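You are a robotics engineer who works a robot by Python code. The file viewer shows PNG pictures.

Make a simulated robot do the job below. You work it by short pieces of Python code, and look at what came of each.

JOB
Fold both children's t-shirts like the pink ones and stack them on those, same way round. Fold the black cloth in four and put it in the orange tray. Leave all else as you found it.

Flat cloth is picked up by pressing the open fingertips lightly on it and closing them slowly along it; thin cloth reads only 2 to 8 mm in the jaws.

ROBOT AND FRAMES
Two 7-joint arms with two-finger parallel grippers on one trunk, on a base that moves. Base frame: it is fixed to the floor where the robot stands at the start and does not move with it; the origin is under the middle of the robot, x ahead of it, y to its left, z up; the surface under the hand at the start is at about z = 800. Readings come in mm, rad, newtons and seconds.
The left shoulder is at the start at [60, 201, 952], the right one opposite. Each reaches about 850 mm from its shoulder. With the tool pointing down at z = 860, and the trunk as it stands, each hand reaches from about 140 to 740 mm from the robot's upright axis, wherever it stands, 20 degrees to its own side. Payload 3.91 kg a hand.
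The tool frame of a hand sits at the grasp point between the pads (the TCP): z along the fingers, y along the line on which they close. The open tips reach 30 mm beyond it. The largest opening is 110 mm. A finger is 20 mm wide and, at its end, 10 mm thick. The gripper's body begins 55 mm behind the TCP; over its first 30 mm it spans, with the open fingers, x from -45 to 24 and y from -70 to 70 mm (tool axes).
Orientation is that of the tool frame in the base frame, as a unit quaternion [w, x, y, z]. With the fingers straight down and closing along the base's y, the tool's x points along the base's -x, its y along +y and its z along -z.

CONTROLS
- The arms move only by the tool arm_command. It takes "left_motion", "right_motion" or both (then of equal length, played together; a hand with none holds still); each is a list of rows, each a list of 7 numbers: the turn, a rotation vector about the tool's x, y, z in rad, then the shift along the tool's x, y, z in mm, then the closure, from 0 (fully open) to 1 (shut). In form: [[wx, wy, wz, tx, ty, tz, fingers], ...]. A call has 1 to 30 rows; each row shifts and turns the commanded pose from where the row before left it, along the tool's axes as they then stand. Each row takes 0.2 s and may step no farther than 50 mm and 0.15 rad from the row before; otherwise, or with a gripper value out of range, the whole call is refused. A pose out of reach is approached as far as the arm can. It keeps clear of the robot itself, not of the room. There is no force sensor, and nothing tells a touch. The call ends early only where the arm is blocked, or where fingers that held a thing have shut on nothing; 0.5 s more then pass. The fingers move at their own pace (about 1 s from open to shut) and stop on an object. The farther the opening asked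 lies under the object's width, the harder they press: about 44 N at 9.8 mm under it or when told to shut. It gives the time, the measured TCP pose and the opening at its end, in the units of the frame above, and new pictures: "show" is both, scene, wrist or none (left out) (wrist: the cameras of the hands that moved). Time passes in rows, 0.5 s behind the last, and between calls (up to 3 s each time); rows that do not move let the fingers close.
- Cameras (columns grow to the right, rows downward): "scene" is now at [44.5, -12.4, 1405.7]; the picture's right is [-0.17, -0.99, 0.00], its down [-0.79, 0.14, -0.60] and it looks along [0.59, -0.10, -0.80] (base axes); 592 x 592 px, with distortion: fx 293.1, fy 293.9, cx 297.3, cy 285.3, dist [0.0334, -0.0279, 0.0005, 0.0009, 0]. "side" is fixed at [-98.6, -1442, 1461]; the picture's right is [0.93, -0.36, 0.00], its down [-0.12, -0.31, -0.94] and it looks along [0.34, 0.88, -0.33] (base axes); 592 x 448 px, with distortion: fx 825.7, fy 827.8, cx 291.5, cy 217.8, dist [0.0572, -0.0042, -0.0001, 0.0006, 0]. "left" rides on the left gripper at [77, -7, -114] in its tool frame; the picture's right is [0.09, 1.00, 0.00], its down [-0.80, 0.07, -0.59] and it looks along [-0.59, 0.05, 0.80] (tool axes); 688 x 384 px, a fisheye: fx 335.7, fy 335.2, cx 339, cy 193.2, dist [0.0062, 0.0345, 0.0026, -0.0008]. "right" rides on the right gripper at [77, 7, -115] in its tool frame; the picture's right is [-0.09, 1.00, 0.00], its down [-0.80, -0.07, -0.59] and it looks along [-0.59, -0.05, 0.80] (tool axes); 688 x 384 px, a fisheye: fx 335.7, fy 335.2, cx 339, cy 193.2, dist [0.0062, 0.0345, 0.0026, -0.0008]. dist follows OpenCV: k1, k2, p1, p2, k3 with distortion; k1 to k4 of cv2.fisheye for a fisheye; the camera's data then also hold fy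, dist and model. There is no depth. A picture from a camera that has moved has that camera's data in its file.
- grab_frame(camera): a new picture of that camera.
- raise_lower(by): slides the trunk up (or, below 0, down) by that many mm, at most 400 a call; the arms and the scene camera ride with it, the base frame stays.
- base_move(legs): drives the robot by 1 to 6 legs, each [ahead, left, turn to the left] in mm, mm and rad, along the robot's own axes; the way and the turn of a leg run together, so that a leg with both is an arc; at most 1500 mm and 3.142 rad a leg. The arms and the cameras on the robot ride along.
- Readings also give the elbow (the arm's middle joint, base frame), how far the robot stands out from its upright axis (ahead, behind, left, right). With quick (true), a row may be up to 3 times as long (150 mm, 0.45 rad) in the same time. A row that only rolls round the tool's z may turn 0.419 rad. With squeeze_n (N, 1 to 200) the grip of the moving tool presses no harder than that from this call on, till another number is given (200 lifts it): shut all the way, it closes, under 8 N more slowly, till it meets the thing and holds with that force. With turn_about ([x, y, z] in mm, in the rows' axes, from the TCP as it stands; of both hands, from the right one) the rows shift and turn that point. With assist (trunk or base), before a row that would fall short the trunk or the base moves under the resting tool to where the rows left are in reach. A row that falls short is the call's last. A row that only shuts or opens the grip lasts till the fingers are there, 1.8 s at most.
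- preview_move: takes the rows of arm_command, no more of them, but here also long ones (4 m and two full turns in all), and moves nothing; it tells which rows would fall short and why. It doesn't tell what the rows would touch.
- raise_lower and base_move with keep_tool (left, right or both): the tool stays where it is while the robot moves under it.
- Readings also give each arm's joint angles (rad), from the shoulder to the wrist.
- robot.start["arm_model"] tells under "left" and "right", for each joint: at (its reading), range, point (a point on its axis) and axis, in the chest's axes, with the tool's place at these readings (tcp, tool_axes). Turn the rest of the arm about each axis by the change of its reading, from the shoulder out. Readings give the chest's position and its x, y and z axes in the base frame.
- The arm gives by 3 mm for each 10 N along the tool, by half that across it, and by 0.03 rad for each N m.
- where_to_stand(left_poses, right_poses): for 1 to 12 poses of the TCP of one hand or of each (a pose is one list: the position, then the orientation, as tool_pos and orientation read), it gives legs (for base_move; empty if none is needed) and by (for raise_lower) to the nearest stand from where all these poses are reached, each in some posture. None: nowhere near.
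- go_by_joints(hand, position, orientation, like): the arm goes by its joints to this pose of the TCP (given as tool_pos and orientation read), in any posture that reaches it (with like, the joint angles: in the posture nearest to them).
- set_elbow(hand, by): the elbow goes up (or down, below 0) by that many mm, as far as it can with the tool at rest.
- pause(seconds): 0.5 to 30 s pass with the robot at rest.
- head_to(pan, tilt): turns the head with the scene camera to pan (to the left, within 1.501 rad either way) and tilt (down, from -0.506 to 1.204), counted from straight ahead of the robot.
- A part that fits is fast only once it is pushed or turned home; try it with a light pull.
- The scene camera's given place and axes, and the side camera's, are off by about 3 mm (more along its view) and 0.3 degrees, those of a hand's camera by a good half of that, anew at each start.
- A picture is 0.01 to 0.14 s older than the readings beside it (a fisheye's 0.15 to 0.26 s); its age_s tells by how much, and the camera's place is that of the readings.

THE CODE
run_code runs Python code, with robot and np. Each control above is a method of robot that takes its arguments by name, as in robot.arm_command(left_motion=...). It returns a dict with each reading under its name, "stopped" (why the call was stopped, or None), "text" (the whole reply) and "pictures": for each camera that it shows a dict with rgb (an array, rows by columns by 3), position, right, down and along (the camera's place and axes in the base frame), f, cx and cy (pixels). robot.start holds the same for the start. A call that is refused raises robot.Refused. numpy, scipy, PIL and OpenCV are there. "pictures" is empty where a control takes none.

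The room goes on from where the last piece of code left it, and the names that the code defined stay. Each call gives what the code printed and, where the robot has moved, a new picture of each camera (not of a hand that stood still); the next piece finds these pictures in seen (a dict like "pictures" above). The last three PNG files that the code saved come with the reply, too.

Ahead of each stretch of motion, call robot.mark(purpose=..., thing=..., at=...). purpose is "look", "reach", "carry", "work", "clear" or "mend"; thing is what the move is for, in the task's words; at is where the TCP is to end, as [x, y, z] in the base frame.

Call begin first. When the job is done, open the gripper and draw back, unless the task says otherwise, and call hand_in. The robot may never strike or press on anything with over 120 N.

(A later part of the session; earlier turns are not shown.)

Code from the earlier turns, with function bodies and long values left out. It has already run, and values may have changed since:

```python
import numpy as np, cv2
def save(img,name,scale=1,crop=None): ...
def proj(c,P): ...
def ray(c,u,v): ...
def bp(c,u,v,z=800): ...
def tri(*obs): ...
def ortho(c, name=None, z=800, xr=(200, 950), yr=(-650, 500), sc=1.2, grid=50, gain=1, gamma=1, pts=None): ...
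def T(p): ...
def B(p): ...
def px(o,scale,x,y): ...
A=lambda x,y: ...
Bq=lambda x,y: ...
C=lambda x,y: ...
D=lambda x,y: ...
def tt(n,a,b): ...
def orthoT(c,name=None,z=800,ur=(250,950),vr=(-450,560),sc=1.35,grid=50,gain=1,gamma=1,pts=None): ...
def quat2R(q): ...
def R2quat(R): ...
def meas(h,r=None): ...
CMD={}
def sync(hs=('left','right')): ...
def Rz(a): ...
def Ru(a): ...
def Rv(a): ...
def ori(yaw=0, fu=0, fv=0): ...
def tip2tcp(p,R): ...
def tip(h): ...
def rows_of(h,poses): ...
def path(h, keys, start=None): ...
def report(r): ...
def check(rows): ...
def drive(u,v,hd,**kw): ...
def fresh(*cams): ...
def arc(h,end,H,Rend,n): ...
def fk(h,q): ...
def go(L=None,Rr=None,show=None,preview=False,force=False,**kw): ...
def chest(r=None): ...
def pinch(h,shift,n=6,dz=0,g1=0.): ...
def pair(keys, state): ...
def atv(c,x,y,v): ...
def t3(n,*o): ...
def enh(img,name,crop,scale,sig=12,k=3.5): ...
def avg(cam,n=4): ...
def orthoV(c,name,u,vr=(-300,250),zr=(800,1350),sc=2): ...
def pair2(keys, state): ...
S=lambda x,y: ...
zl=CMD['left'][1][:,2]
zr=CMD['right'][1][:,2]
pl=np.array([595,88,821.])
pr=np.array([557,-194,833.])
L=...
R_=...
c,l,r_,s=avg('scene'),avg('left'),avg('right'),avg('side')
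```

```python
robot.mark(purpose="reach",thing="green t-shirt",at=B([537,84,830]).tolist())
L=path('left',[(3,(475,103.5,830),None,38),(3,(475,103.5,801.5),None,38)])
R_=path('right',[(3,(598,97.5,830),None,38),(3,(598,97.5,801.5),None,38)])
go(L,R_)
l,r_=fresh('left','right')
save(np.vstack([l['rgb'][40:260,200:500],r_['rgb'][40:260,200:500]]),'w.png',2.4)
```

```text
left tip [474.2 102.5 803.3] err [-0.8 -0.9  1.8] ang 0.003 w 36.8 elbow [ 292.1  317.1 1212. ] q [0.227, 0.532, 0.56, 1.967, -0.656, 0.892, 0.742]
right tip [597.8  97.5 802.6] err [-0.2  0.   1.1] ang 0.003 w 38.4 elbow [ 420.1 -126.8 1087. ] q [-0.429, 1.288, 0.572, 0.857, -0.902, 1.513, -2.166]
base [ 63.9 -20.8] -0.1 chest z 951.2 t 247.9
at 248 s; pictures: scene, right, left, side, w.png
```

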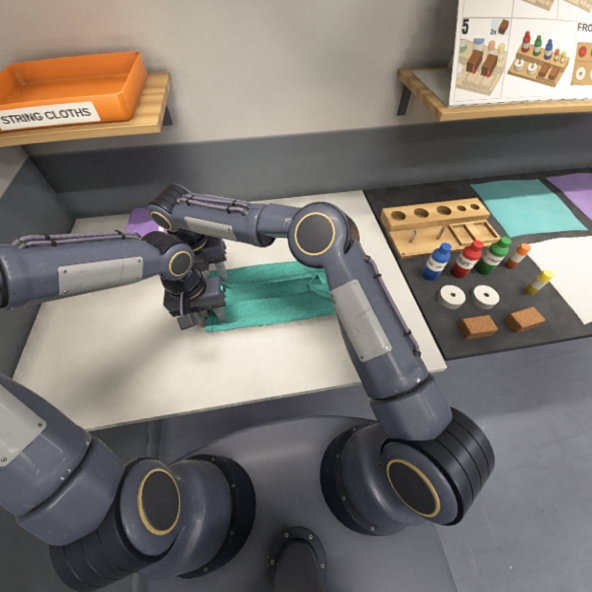

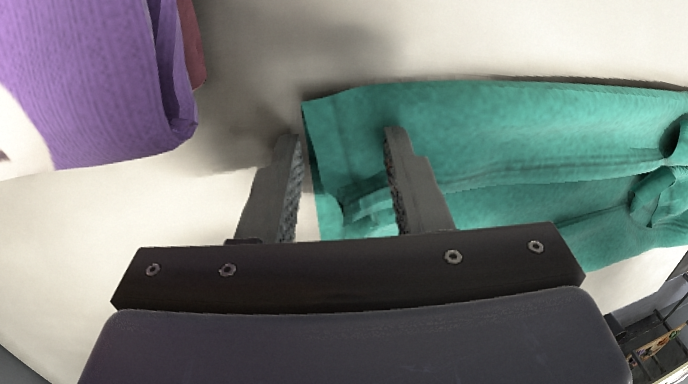

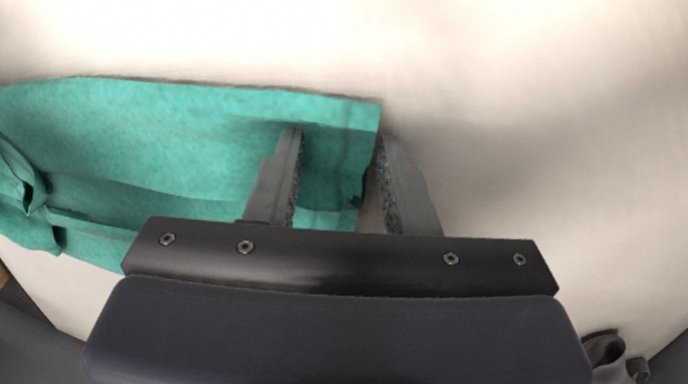

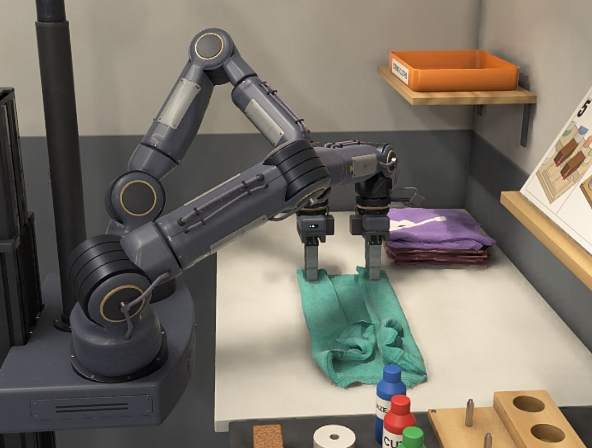

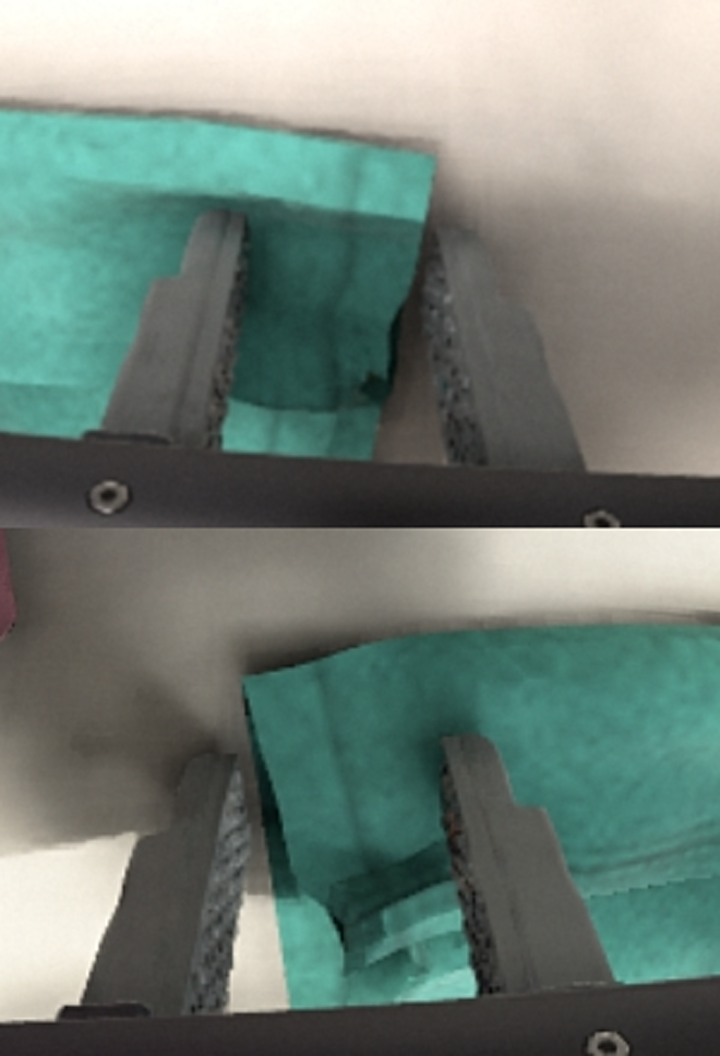

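```python
r=go(pinch('left',[0,-16,0]),pinch('right',[0,-16,0],dz=-0.7))
l,r_=fresh('left','right')
save(np.vstack([l['rgb'][40:260,200:500],r_['rgb'][40:260,200:500]]),'w.png',2.4)
if min(r['left_gripper_width'],r['right_gripper_width'])>=2.3:
    robot.mark(purpose="work",thing="green t-shirt",at=B([535,-275,880]).tolist())
    L=path('left',[(3,(475,70,838),None,None),(7,(474,-8,932),ori(0,0,4),None)])
    R_=path('right',[(3,(598,64,838),None,None),(7,(597,-12,932),ori(180,0,4),None)])
    go(L,R_)
    s,=fresh('side'); save(s['rgb'],'s.png',4,(265,180,505,400))
```

```text
left tip [474.6  86.9 803.2] err [-0.4 -0.6  1.7] ang 0.003 w 7.6 elbow [ 300.7  309.2 1210. ] q [0.18, 0.555, 0.555, 1.955, -0.661, 0.894, 0.785]
right tip [598.1  81.9 802.6] err [-0.   0.5  1.8] ang 0.005 w 7.6 elbow [ 420.4 -142.4 1093. ] q [-0.394, 1.251, 0.569, 0.922, -0.902, 1.489, -2.162]
base [ 63.9 -20.7] -0.0 chest z 951.1 t 249.7
left tip [473.8  -8.5 932.8] err [-0.3 -0.7  0.8] ang 0.006 w 3.6 elbow [ 310.8  235.  1228. ] q [-0.236, 0.6, 0.618, 1.58, -0.627, 1.44, 1.028]
right tip [597.4 -11.4 932.5] err [0.4 0.6 0.5] ang 0.001 w 4.0 elbow [ 384.5 -259.  1164. ] q [-0.147, 0.89, 0.726, 1.108, -0.756, 1.532, -2.311]
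base [ 63.9 -20.8] -0.1 chest z 950.7 t 253.1
at 253 s; pictures: scene, right, left, side, w.png, s.png
```

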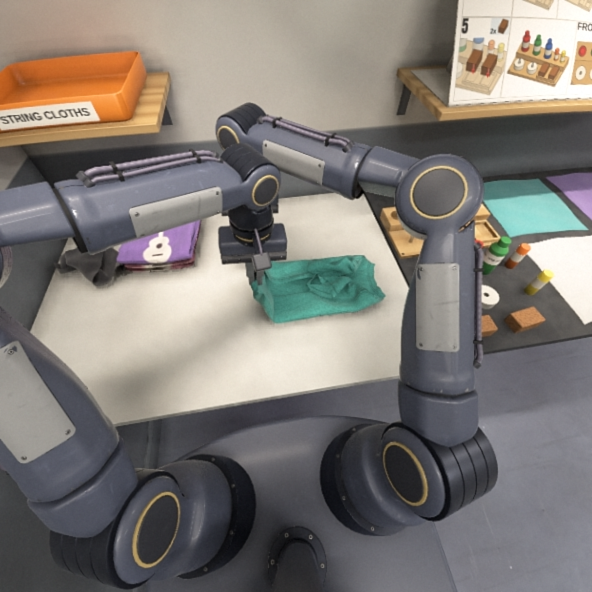

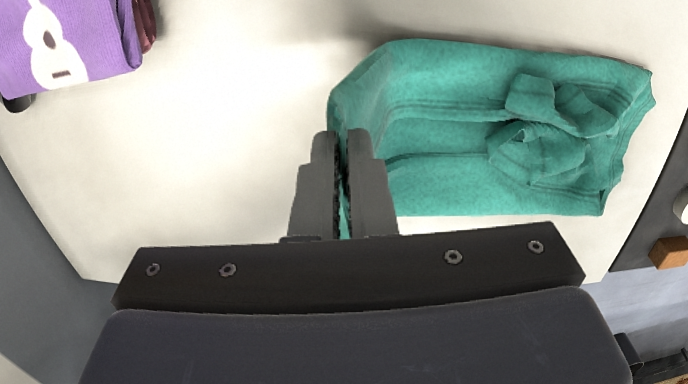

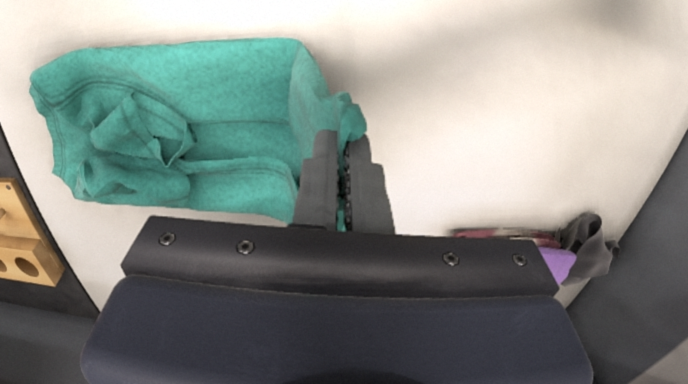

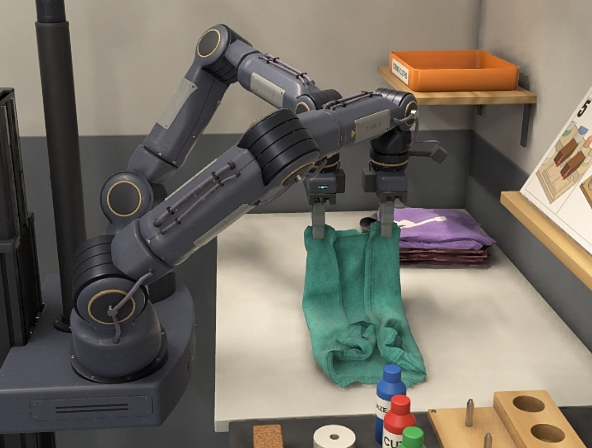

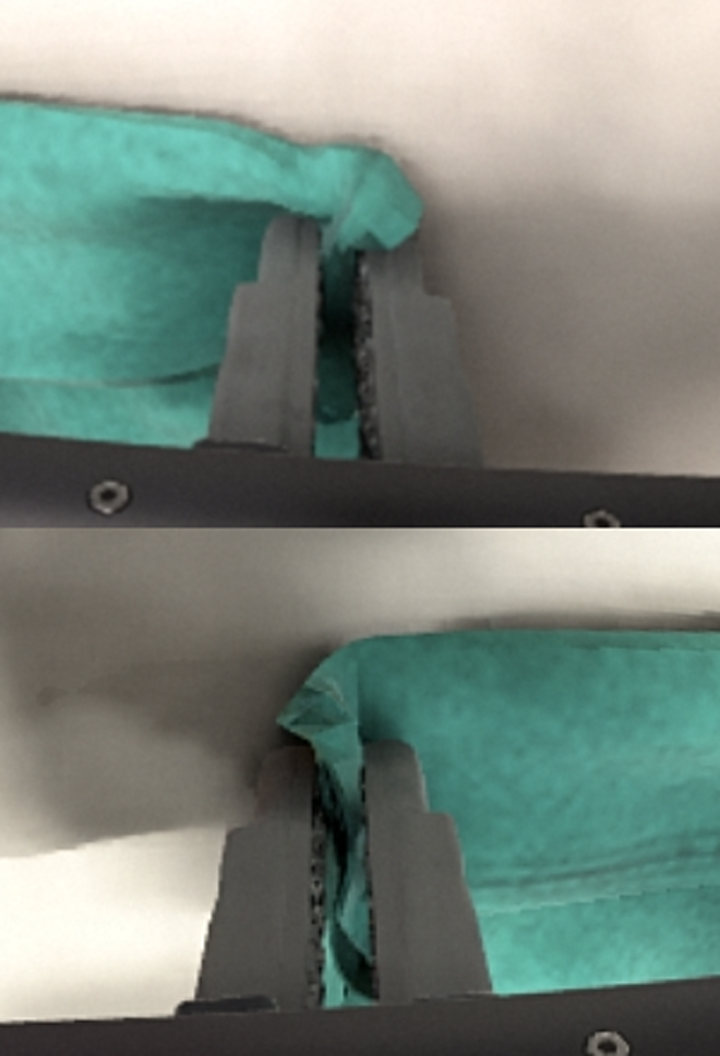

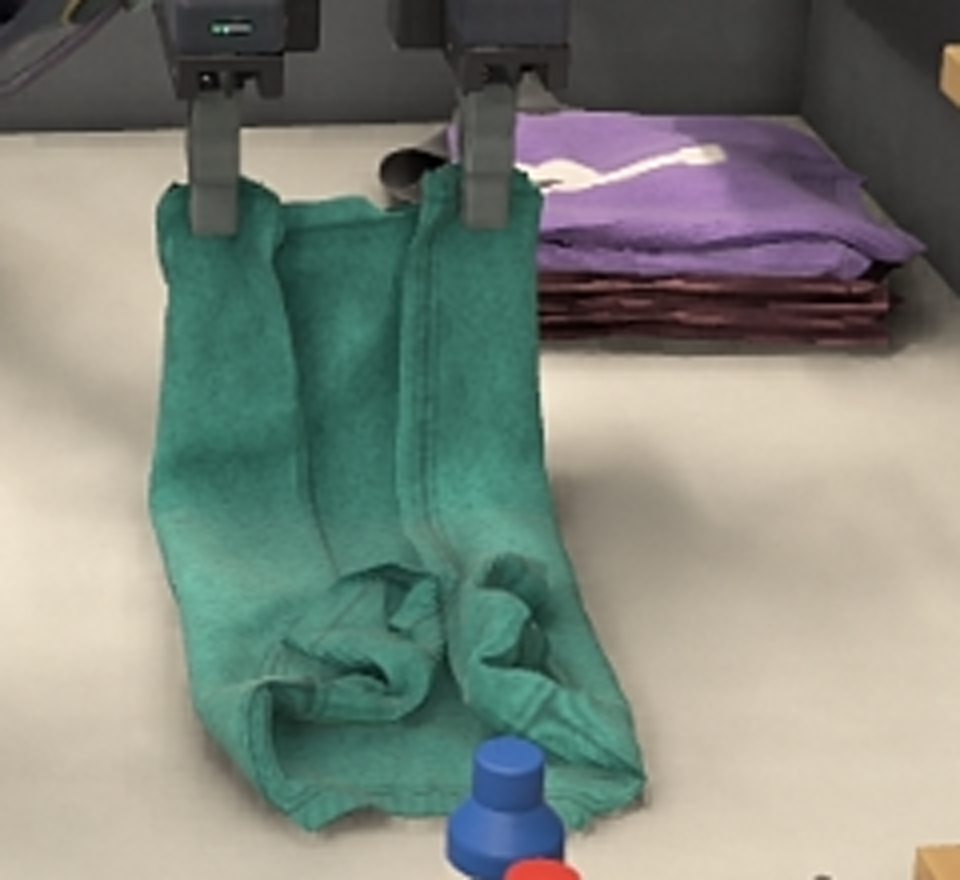

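```python
robot.mark(purpose="work",thing="green t-shirt",at=B([531,-270,880]).tolist())
drive(64,-126,0)
a=tip('left');b=tip('right');print(a,b)
L=path('left',[(5,(472,-190,908),ori(0,0,14),None),(6,(470,-266,856),ori(0,0,24),None)])
R_=path('right',[(5,(595,-195,908),ori(180,0,14),None),(6,(593,-271,856),ori(180,0,24),None)])
go(L,R_)
c,l,r_,s=avg('scene'),avg('left'),avg('right'),avg('side')
save(s['rgb'],'s.png',4,(265,230,505,410))
orthoT(l,'ol.png',z=815,ur=(400,640),vr=(-360,-60),sc=3,grid=20)
orthoT(r_,'or.png',z=815,ur=(430,680),vr=(-360,-60),sc=3,grid=20)
```

```text
left tip [ 473.9 -113.2  932.5] err [0. 0. 0.] ang 0.000 w 3.6 elbow [ 310.8  130.9 1228. ] q [-0.234, 0.6, 0.618, 1.578, -0.625, 1.438, 1.025]
right tip [ 597.  -115.7  931.6] err [0. 0. 0.] ang 0.000 w 4.0 elbow [ 384.6 -363.1 1164. ] q [-0.145, 0.89, 0.726, 1.114, -0.756, 1.529, -2.309]
base [  63.8 -121.2] -0.1 chest z 950.7 t 255.0
[ 473.90466645 -113.24524107  932.47505614] [ 596.97574952 -115.70836124  931.57492882]
Traceback (most recent call last):
  File "code82", line 6, in <module>
    go(L,R_)
    ~~^^^^^^
  File "code16", line 36, in go
    if 'every row is in reach' not in r['text'] and not force: raise RuntimeError(r['text'])
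                                                               ^^^^^^^^^^^^^^^^^^^^^^^^^^^^^
RuntimeError: left hand would fall short: row 8 (row 8: the arm would meet the other arm; short by 9.0 mm and 0.017 rad; another posture of the arm reaches the last pose; with assist the robot looks for a place from which the rows are in reach)
at 255 s; pictures: scene, right, left, side
```

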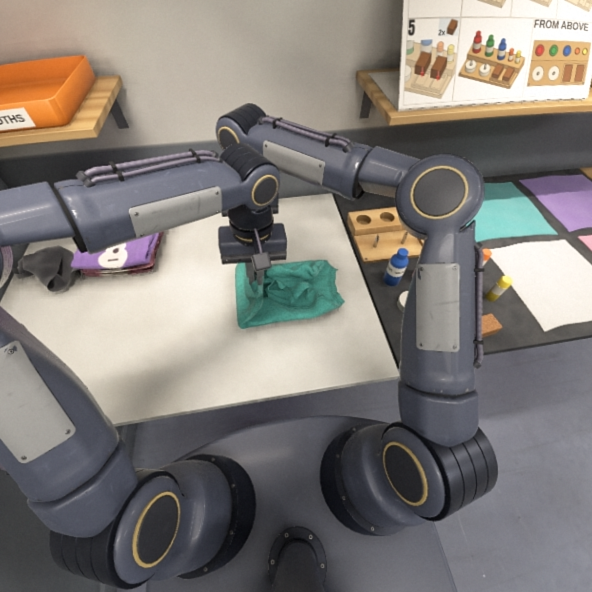

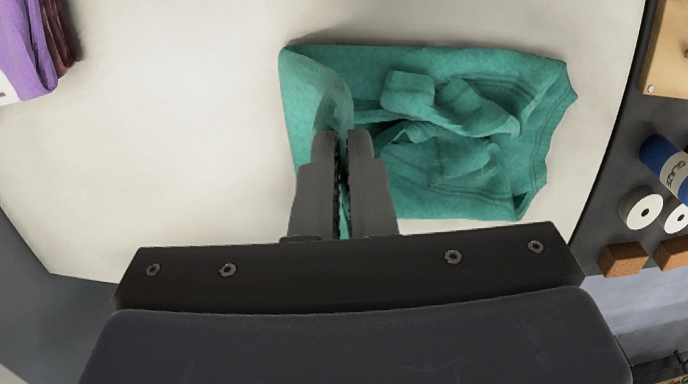

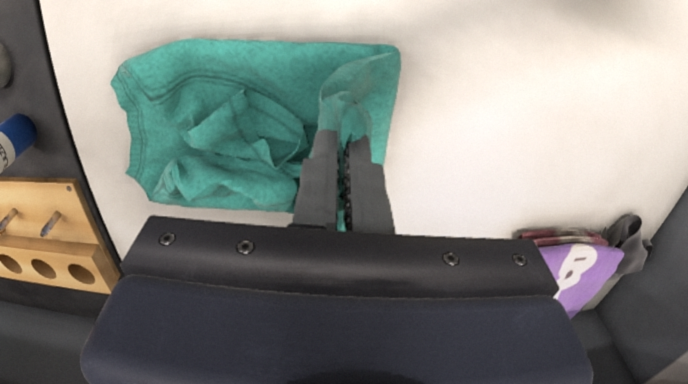

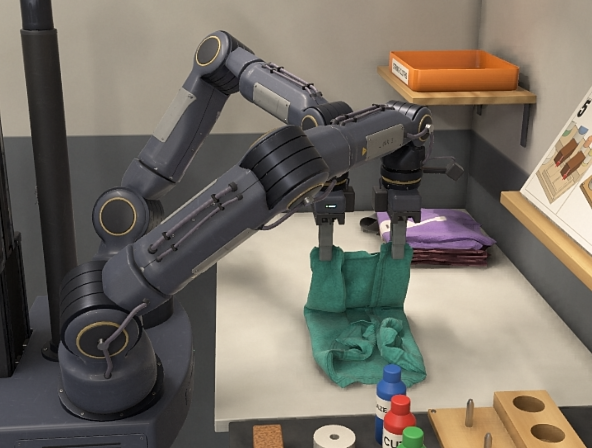

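```python
drive(64,-186,0)
a=tip('left');b=tip('right');print(a,b)
L=path('left',[(4,(472,-222,893),ori(0,0,15),None),(5,(470,-266,856),ori(0,0,24),None)])
R_=path('right',[(4,(595,-226,893),ori(180,0,15),None),(5,(593,-271,856),ori(180,0,24),None)])
go(L,R_)
c,l,r_,s=avg('scene'),avg('left'),avg('right'),avg('side')
save(s['rgb'],'s.png',4,(265,230,505,410))
orthoT(l,'ol.png',z=815,ur=(400,640),vr=(-360,-60),sc=3,grid=20)
orthoT(r_,'or.png',z=815,ur=(430,680),vr=(-360,-60),sc=3,grid=20)
```

```text
left tip [ 474.  -177.7  932.5] err [0. 0. 0.] ang 0.000 w 3.6 elbow [ 310.8   66.4 1228. ] q [-0.234, 0.6, 0.618, 1.578, -0.625, 1.438, 1.025]
right tip [ 597.1 -180.2  931.6] err [0. 0. 0.] ang 0.000 w 4.0 elbow [ 384.6 -427.7 1164. ] q [-0.145, 0.89, 0.726, 1.112, -0.756, 1.529, -2.309]
base [  64.3 -188.6] 0.2 chest z 950.7 t 256.9
[ 473.98495894 -177.68136101  932.47505614] [ 597.08394112 -180.24051055  931.57492882]
left tip [ 469.9 -266.3  855.9] err [-0.1 -0.2 -0.1] ang 0.004 w 3.6 elbow [ 364.5  -82.6 1169. ] q [-0.6, 1.035, 0.449, 1.283, -0.775, 1.646, 1.236]
right tip [ 592.5 -271.2  856.3] err [-0.6 -0.2  0.3] ang 0.003 w 4.0 elbow [ 351.9 -559.  1137. ] q [0.393, 0.813, 0.869, 1.48, -0.593, 1.112, -2.576]
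base [  64.3 -188.7] 0.2 chest z 950.7 t 259.4
at 260 s; pictures: scene, right, left, side, s.png, ol.png, or.png
```

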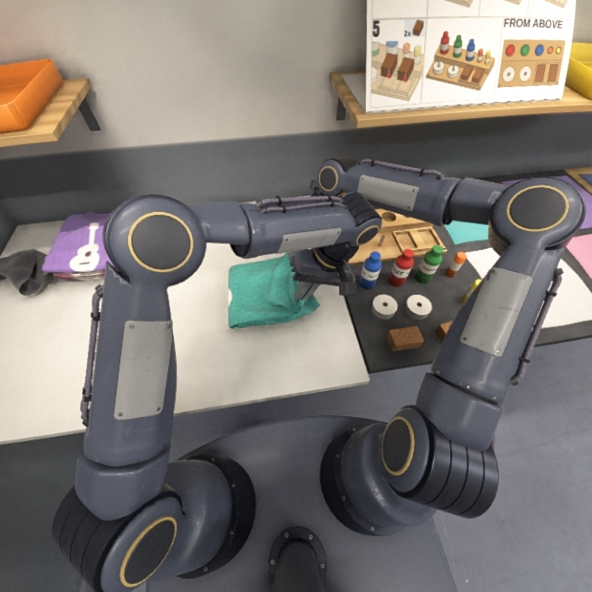

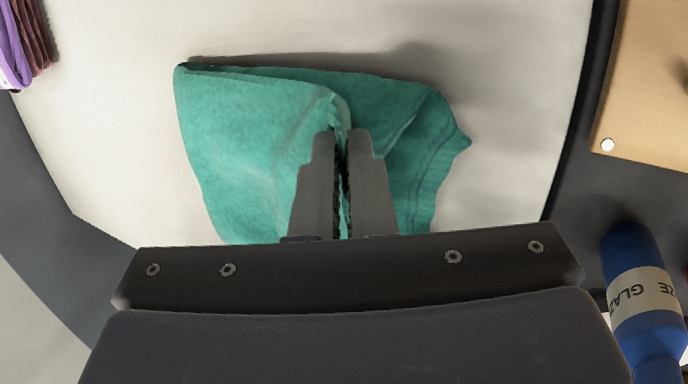

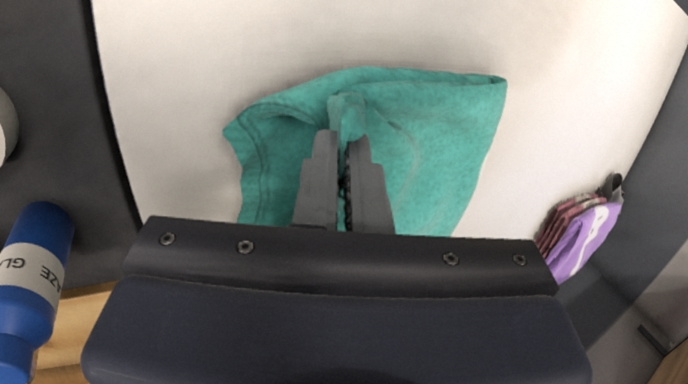

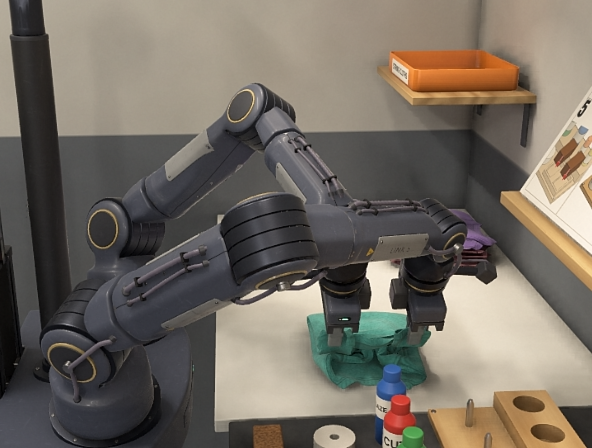

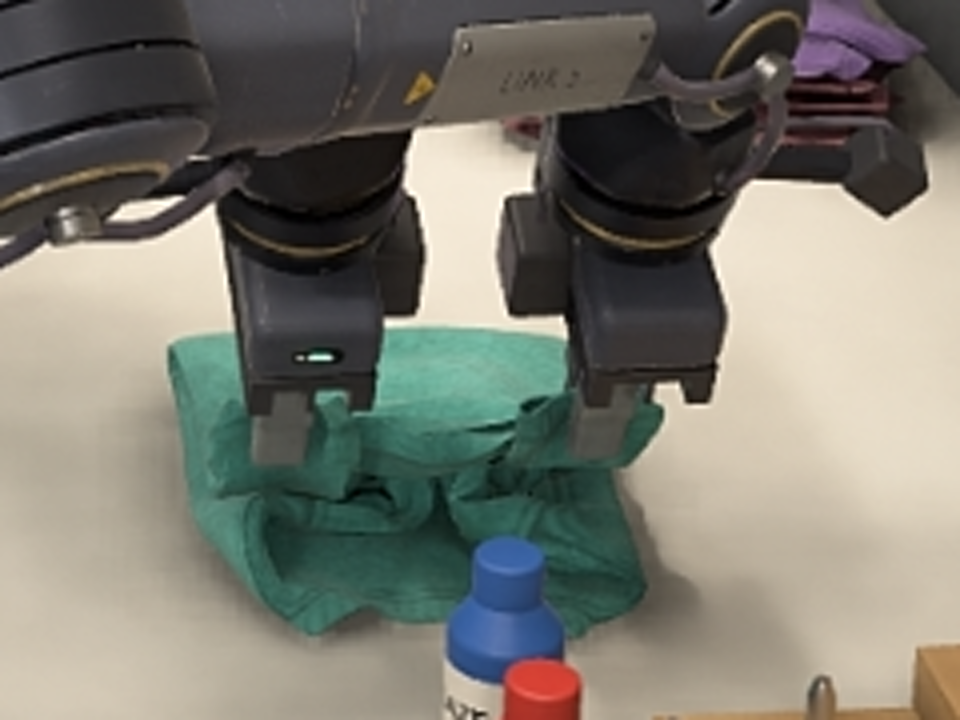

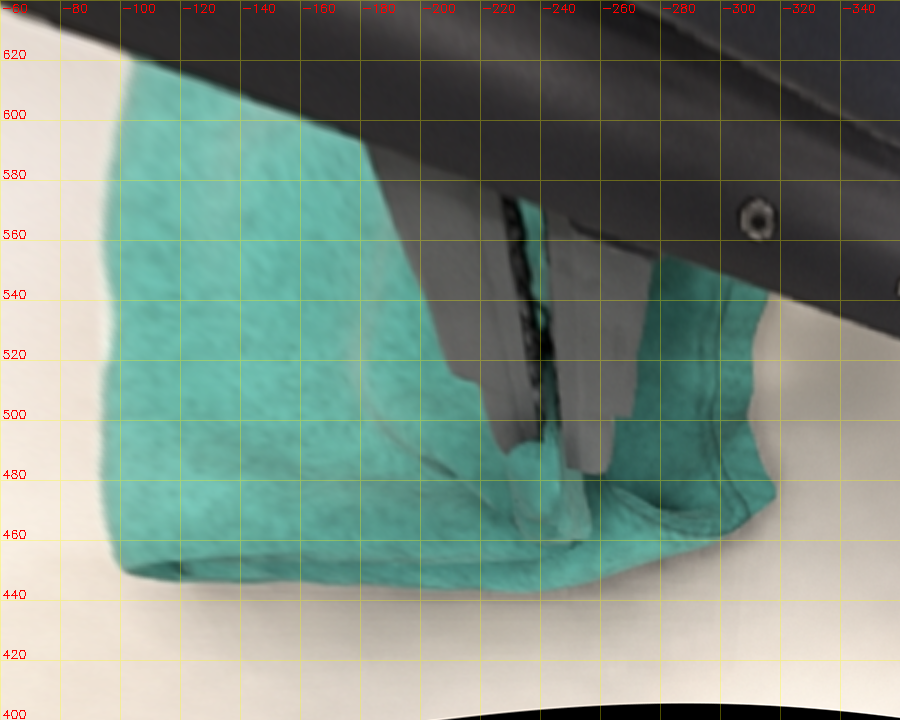

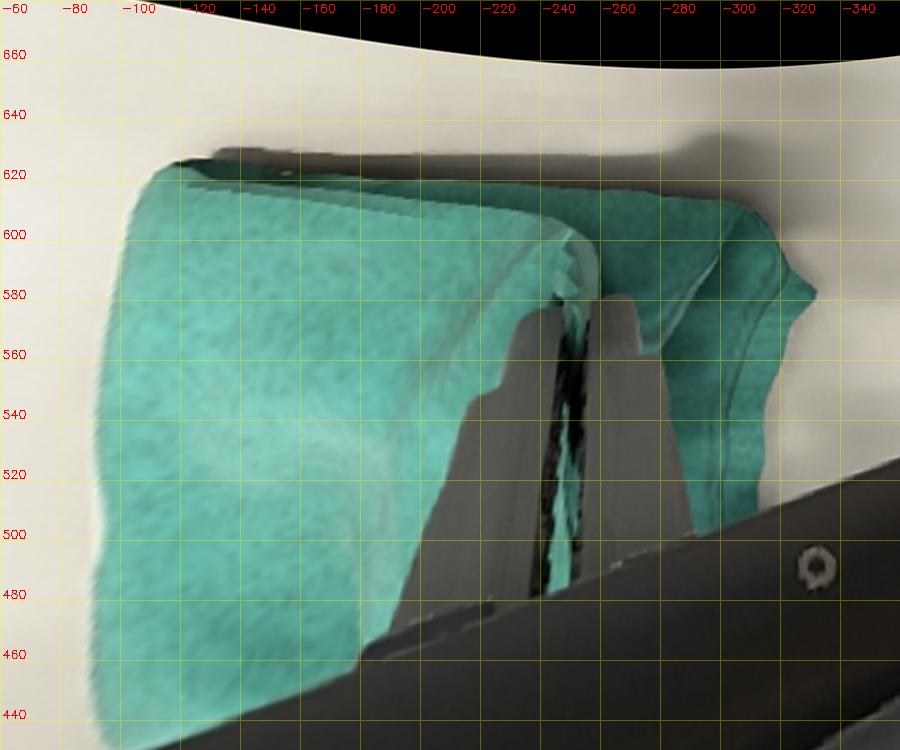

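```python
robot.mark(purpose="clear",thing="green t-shirt",at=B([533,-118,905]).tolist())
zl=CMD['left'][1][:,2]
pl=np.array([469,-276,848.]);pr=np.array([592,-282,848.])
L=path('left',[(2,pl,None,0),(3,pl+[0,-2,0],None,22),(4,pl-zl*42+[0,-14,0],None,22),(4,(471,-250,915),ori(0,0,10),34),(7,(473,-120,878),ori(0,0,-9),46)])
R_=path('right',[(2,pr,None,0),(3,pr+[0,-2,0],None,22),(4,pr-zl*42+[0,-14,0],None,22),(4,(594,-254,915),ori(180,0,10),34),(7,(597,-122,878),ori(180,0,-9),46)])
go(L,R_,preview=True)
```

```text
left 20 rows; max (25.3, 0.061)
right 20 rows; max (25.5, 0.061)
left hand would fall short: row 8 (row 8: the arm would meet the other arm; short by 11.0 mm and 0.0 rad; another posture of the arm reaches the last pose; with assist the robot looks for a place from which the rows are in reach)
at 260 s; pictures: scene, side
```

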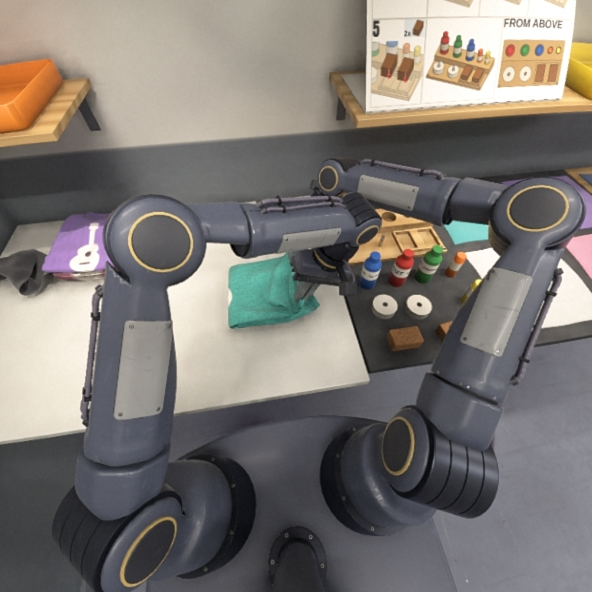

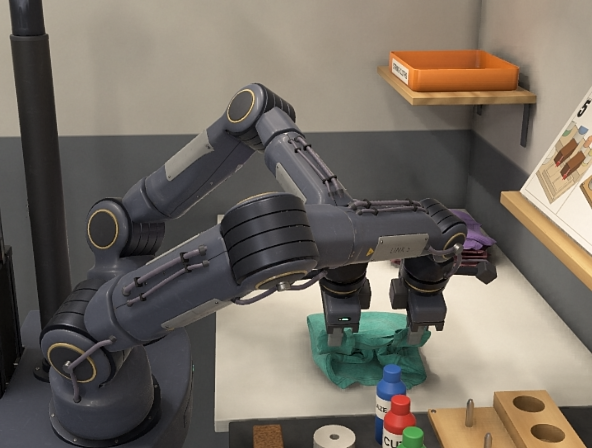

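```python
L=path('left',[(2,pl,None,0),(3,pl+[0,-2,0],None,22),(4,pl+[-4,-30,36],ori(0,0,16),22),(4,(468,-255,915),ori(0,0,6),34),(7,(473,-120,878),ori(0,0,-9),46)])
R_=path('right',[(2,pr,None,0),(3,pr+[0,-2,0],None,22),(4,pr+[2,-30,36],ori(180,0,19),22),(4,(596,-260,915),ori(180,0,8),34),(7,(597,-122,878),ori(180,0,-9),46)])
go(L,R_)
c,l,r_,s=avg('scene'),avg('left'),avg('right'),avg('side')
save(s['rgb'],'s.png',4,(265,250,505,410))
orthoT(l,'ol.png',z=815,ur=(400,640),vr=(-360,-60),sc=3,grid=20)
orthoT(r_,'or.png',z=815,ur=(430,680),vr=(-360,-60),sc=3,grid=20)
```

```text
left tip [ 472. -119.  878.] err [-1.1  0.9 -0. ] ang 0.003 w 44.8 elbow [ 278.4  135.  1226. ] q [0.136, 0.476, 0.688, 1.85, -0.538, 1.079, 0.803]
right tip [ 597.  -121.3  878.3] err [0.  0.7 0.3] ang 0.004 w 47.2 elbow [ 406.  -332.9 1130. ] q [-0.391, 1.119, 0.59, 0.915, -0.878, 1.641, -2.218]
base [  64.3 -188.7] 0.2 chest z 950.9 t 265.2
at 265 s; pictures: scene, right, left, side, s.png, ol.png, or.png
```

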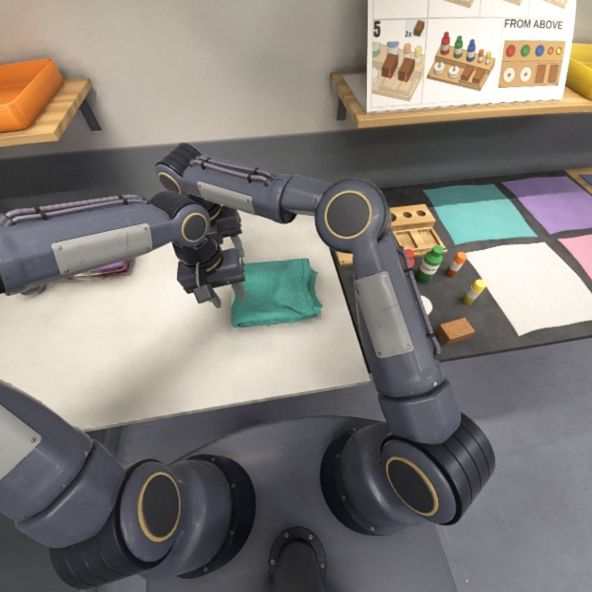

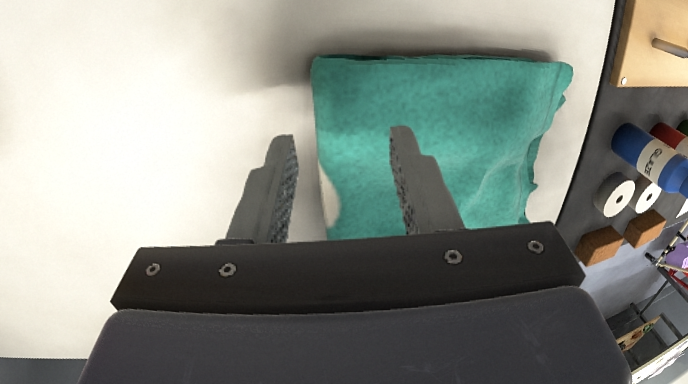

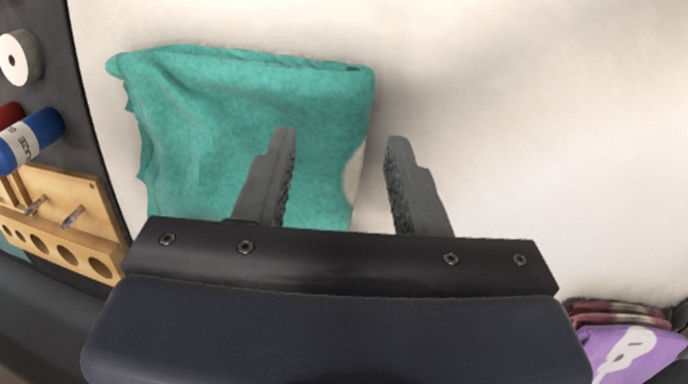

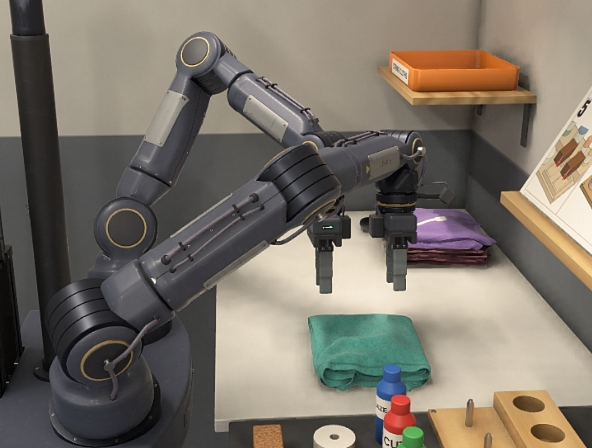

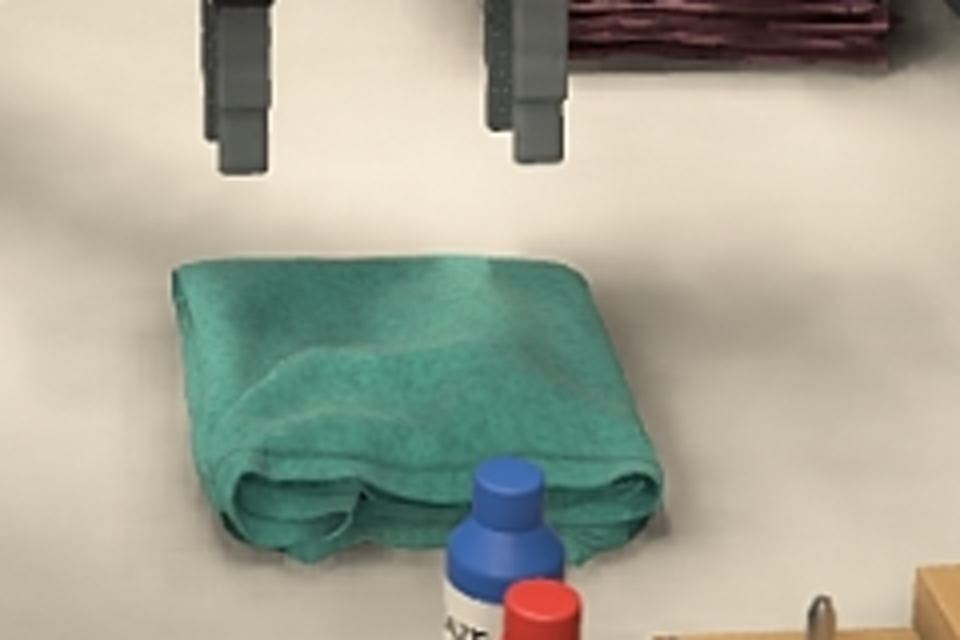

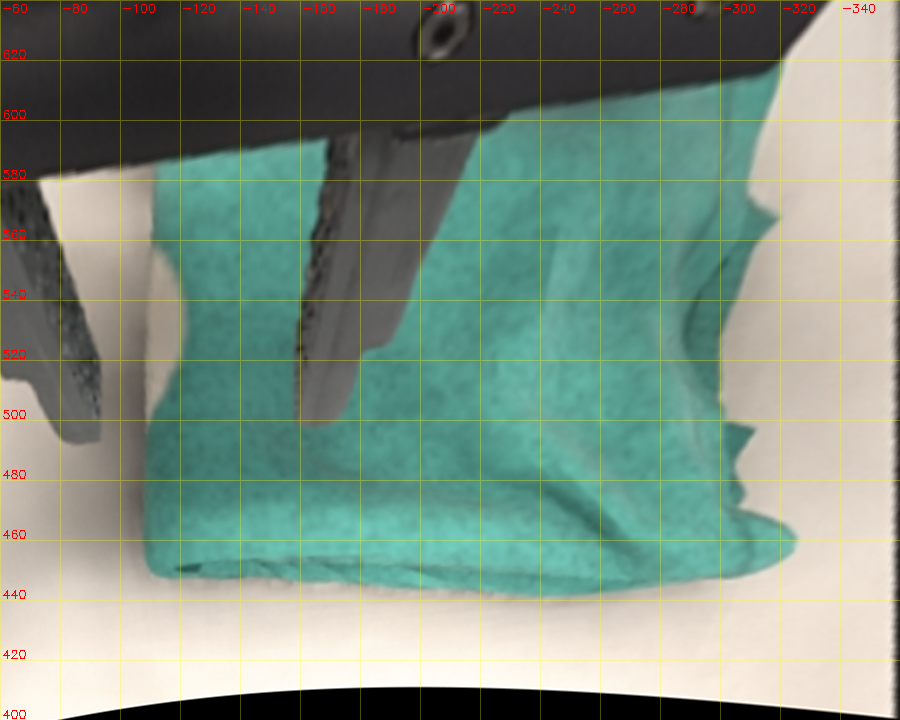

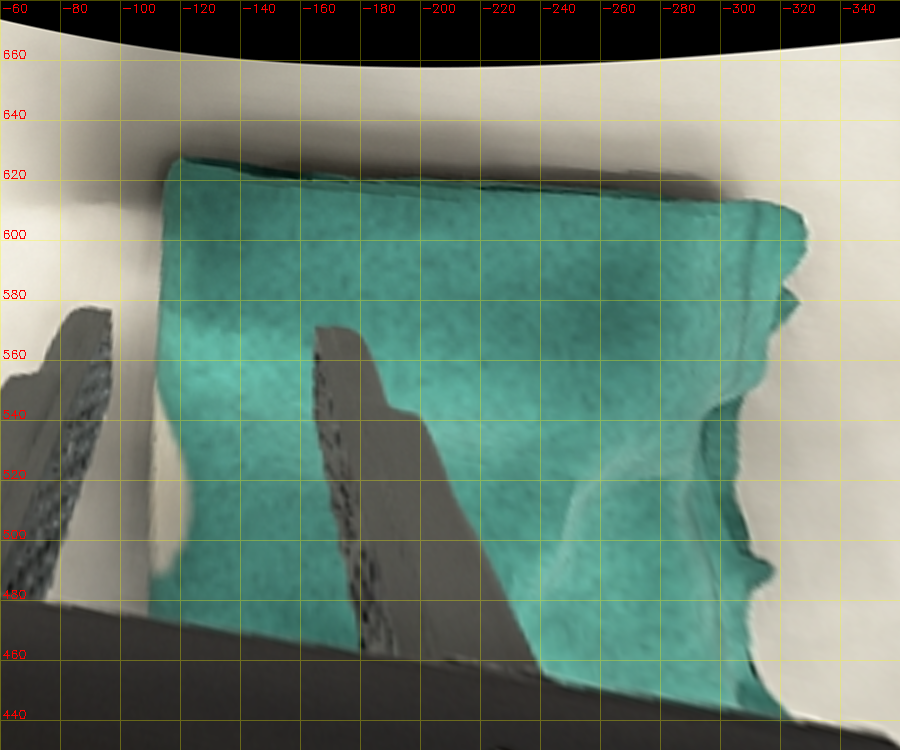

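```python
robot.mark(purpose="reach",thing="green t-shirt",at=B([537,-147,835]).tolist())
L=path('left',[(3,(475,-128,836),None,46),(3,(475,-128,806),None,46)])
R_=path('right',[(3,(599,-132,836),None,46),(3,(599,-132,806),None,46)])
go(L,R_)
l,r_=fresh('left','right')
save(np.vstack([l['rgb'][40:260,200:500],r_['rgb'][40:260,200:500]]),'w.png',2.4)
```

```text
left tip [ 474.6 -126.8  806.8] err [-0.5  1.1  0.8] ang 0.003 w 44.8 elbow [ 317.9  124.6 1204. ] q [0.098, 0.613, 0.583, 1.92, -0.668, 0.892, 0.887]
right tip [ 598.9 -131.6  806.5] err [-0.1  0.4  0.5] ang 0.004 w 47.2 elbow [ 422. -345. 1106.] q [-0.314, 1.176, 0.578, 1.042, -0.929, 1.487, -2.164]
base [  64.3 -188.7] 0.2 chest z 951.0 t 266.9
at 267 s; pictures: scene, right, left, side, w.png
```

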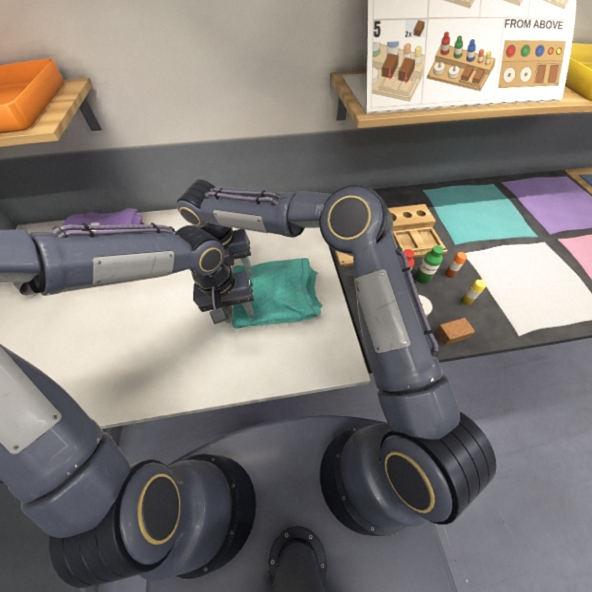

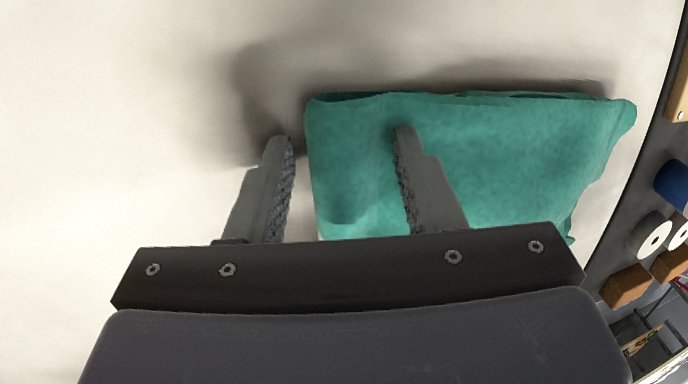

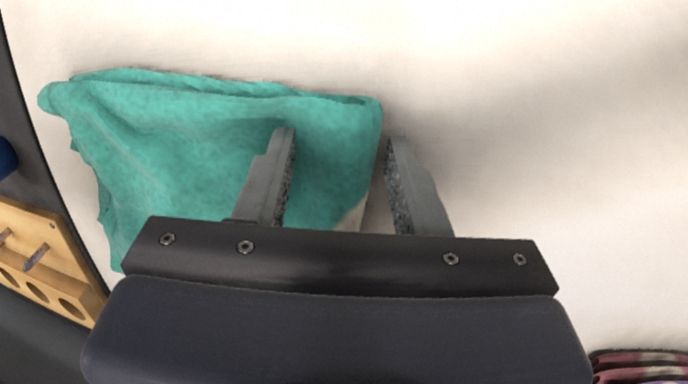

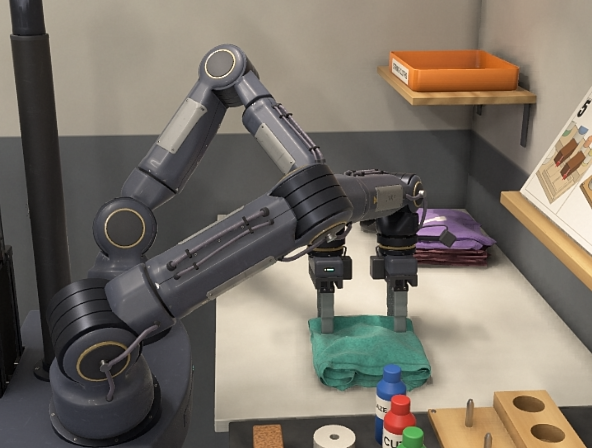

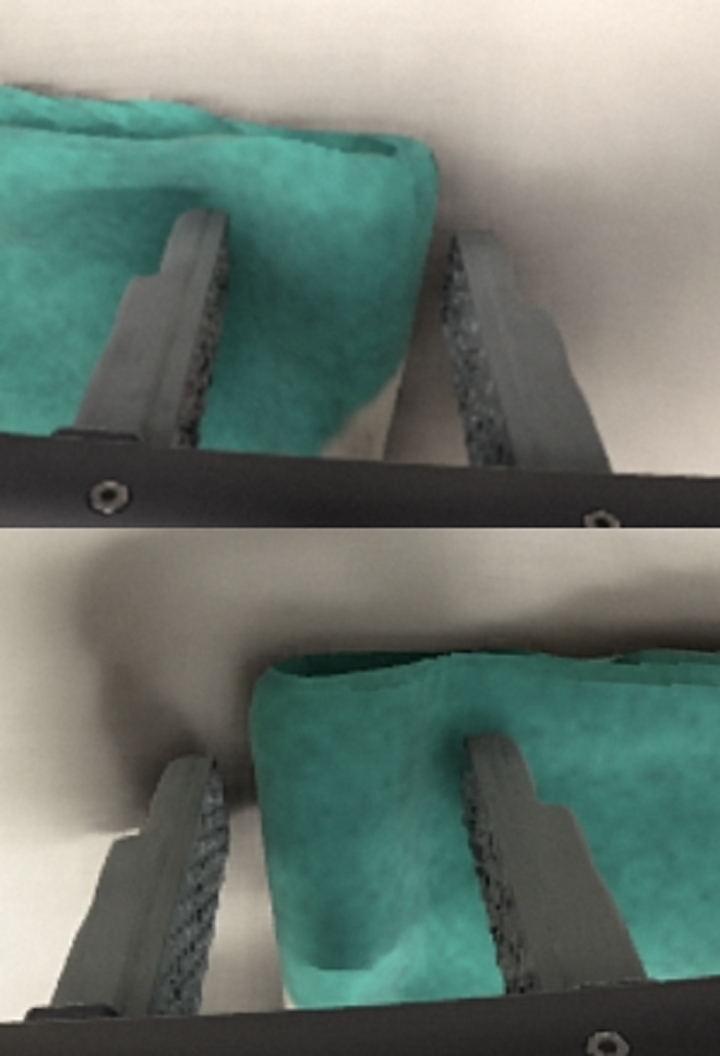

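```python
r=go(pinch('left',[0,-17,0],n=7,dz=-2),pinch('right',[0,-17,0],n=7,dz=-2))
l,r_=fresh('left','right')
save(np.vstack([l['rgb'][40:260,200:500],r_['rgb'][40:260,200:500]]),'w.png',2.4)
if min(r['left_gripper_width'],r['right_gripper_width'])>=4:
    robot.mark(purpose="carry",thing="green t-shirt",at=B([640,221,915]).tolist())
    PS=np.array([537,-147,804,0,-9,62,0.])
    L,R_,P1=pair([(3,(537,-156,845),0,-7,62,0),(9,(535,-200,1035),-4,2,62,0)],PS)
    go(L,R_);PS=P1
    s,=fresh('side'); save(s['rgb'],'s.png',4,(265,150,505,410))
```

```text
left tip [ 474.8 -143.4  806.8] err [-0.2  1.7  2.8] ang 0.003 w 7.6 elbow [ 325.7  115.5 1202. ] q [0.052, 0.641, 0.576, 1.901, -0.67, 0.892, 0.925]
right tip [ 598.6 -146.6  806.7] err [-0.3  2.3  2.7] ang 0.004 w 7.2 elbow [ 420.8 -358.8 1111. ] q [-0.279, 1.145, 0.578, 1.091, -0.927, 1.466, -2.173]
base [  64.3 -188.7] 0.2 chest z 950.9 t 268.7
left tip [ 473.  -195.2 1035.8] err [-0.1  0.5  0.8] ang 0.001 w 7.2 elbow [ 300.3   56.  1235. ] q [-0.311, 0.579, 0.698, 1.295, -0.579, 1.714, 0.923]
right tip [ 597.  -203.5 1035.3] err [0.  0.7 0.3] ang 0.004 w 6.8 elbow [ 367.9 -409.6 1185. ] q [-0.251, 0.834, 0.721, 0.831, -0.75, 1.82, -2.344]
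base [  64.3 -188.7] 0.2 chest z 950.2 t 271.6
at 272 s; pictures: scene, right, left, side, w.png, s.png
```

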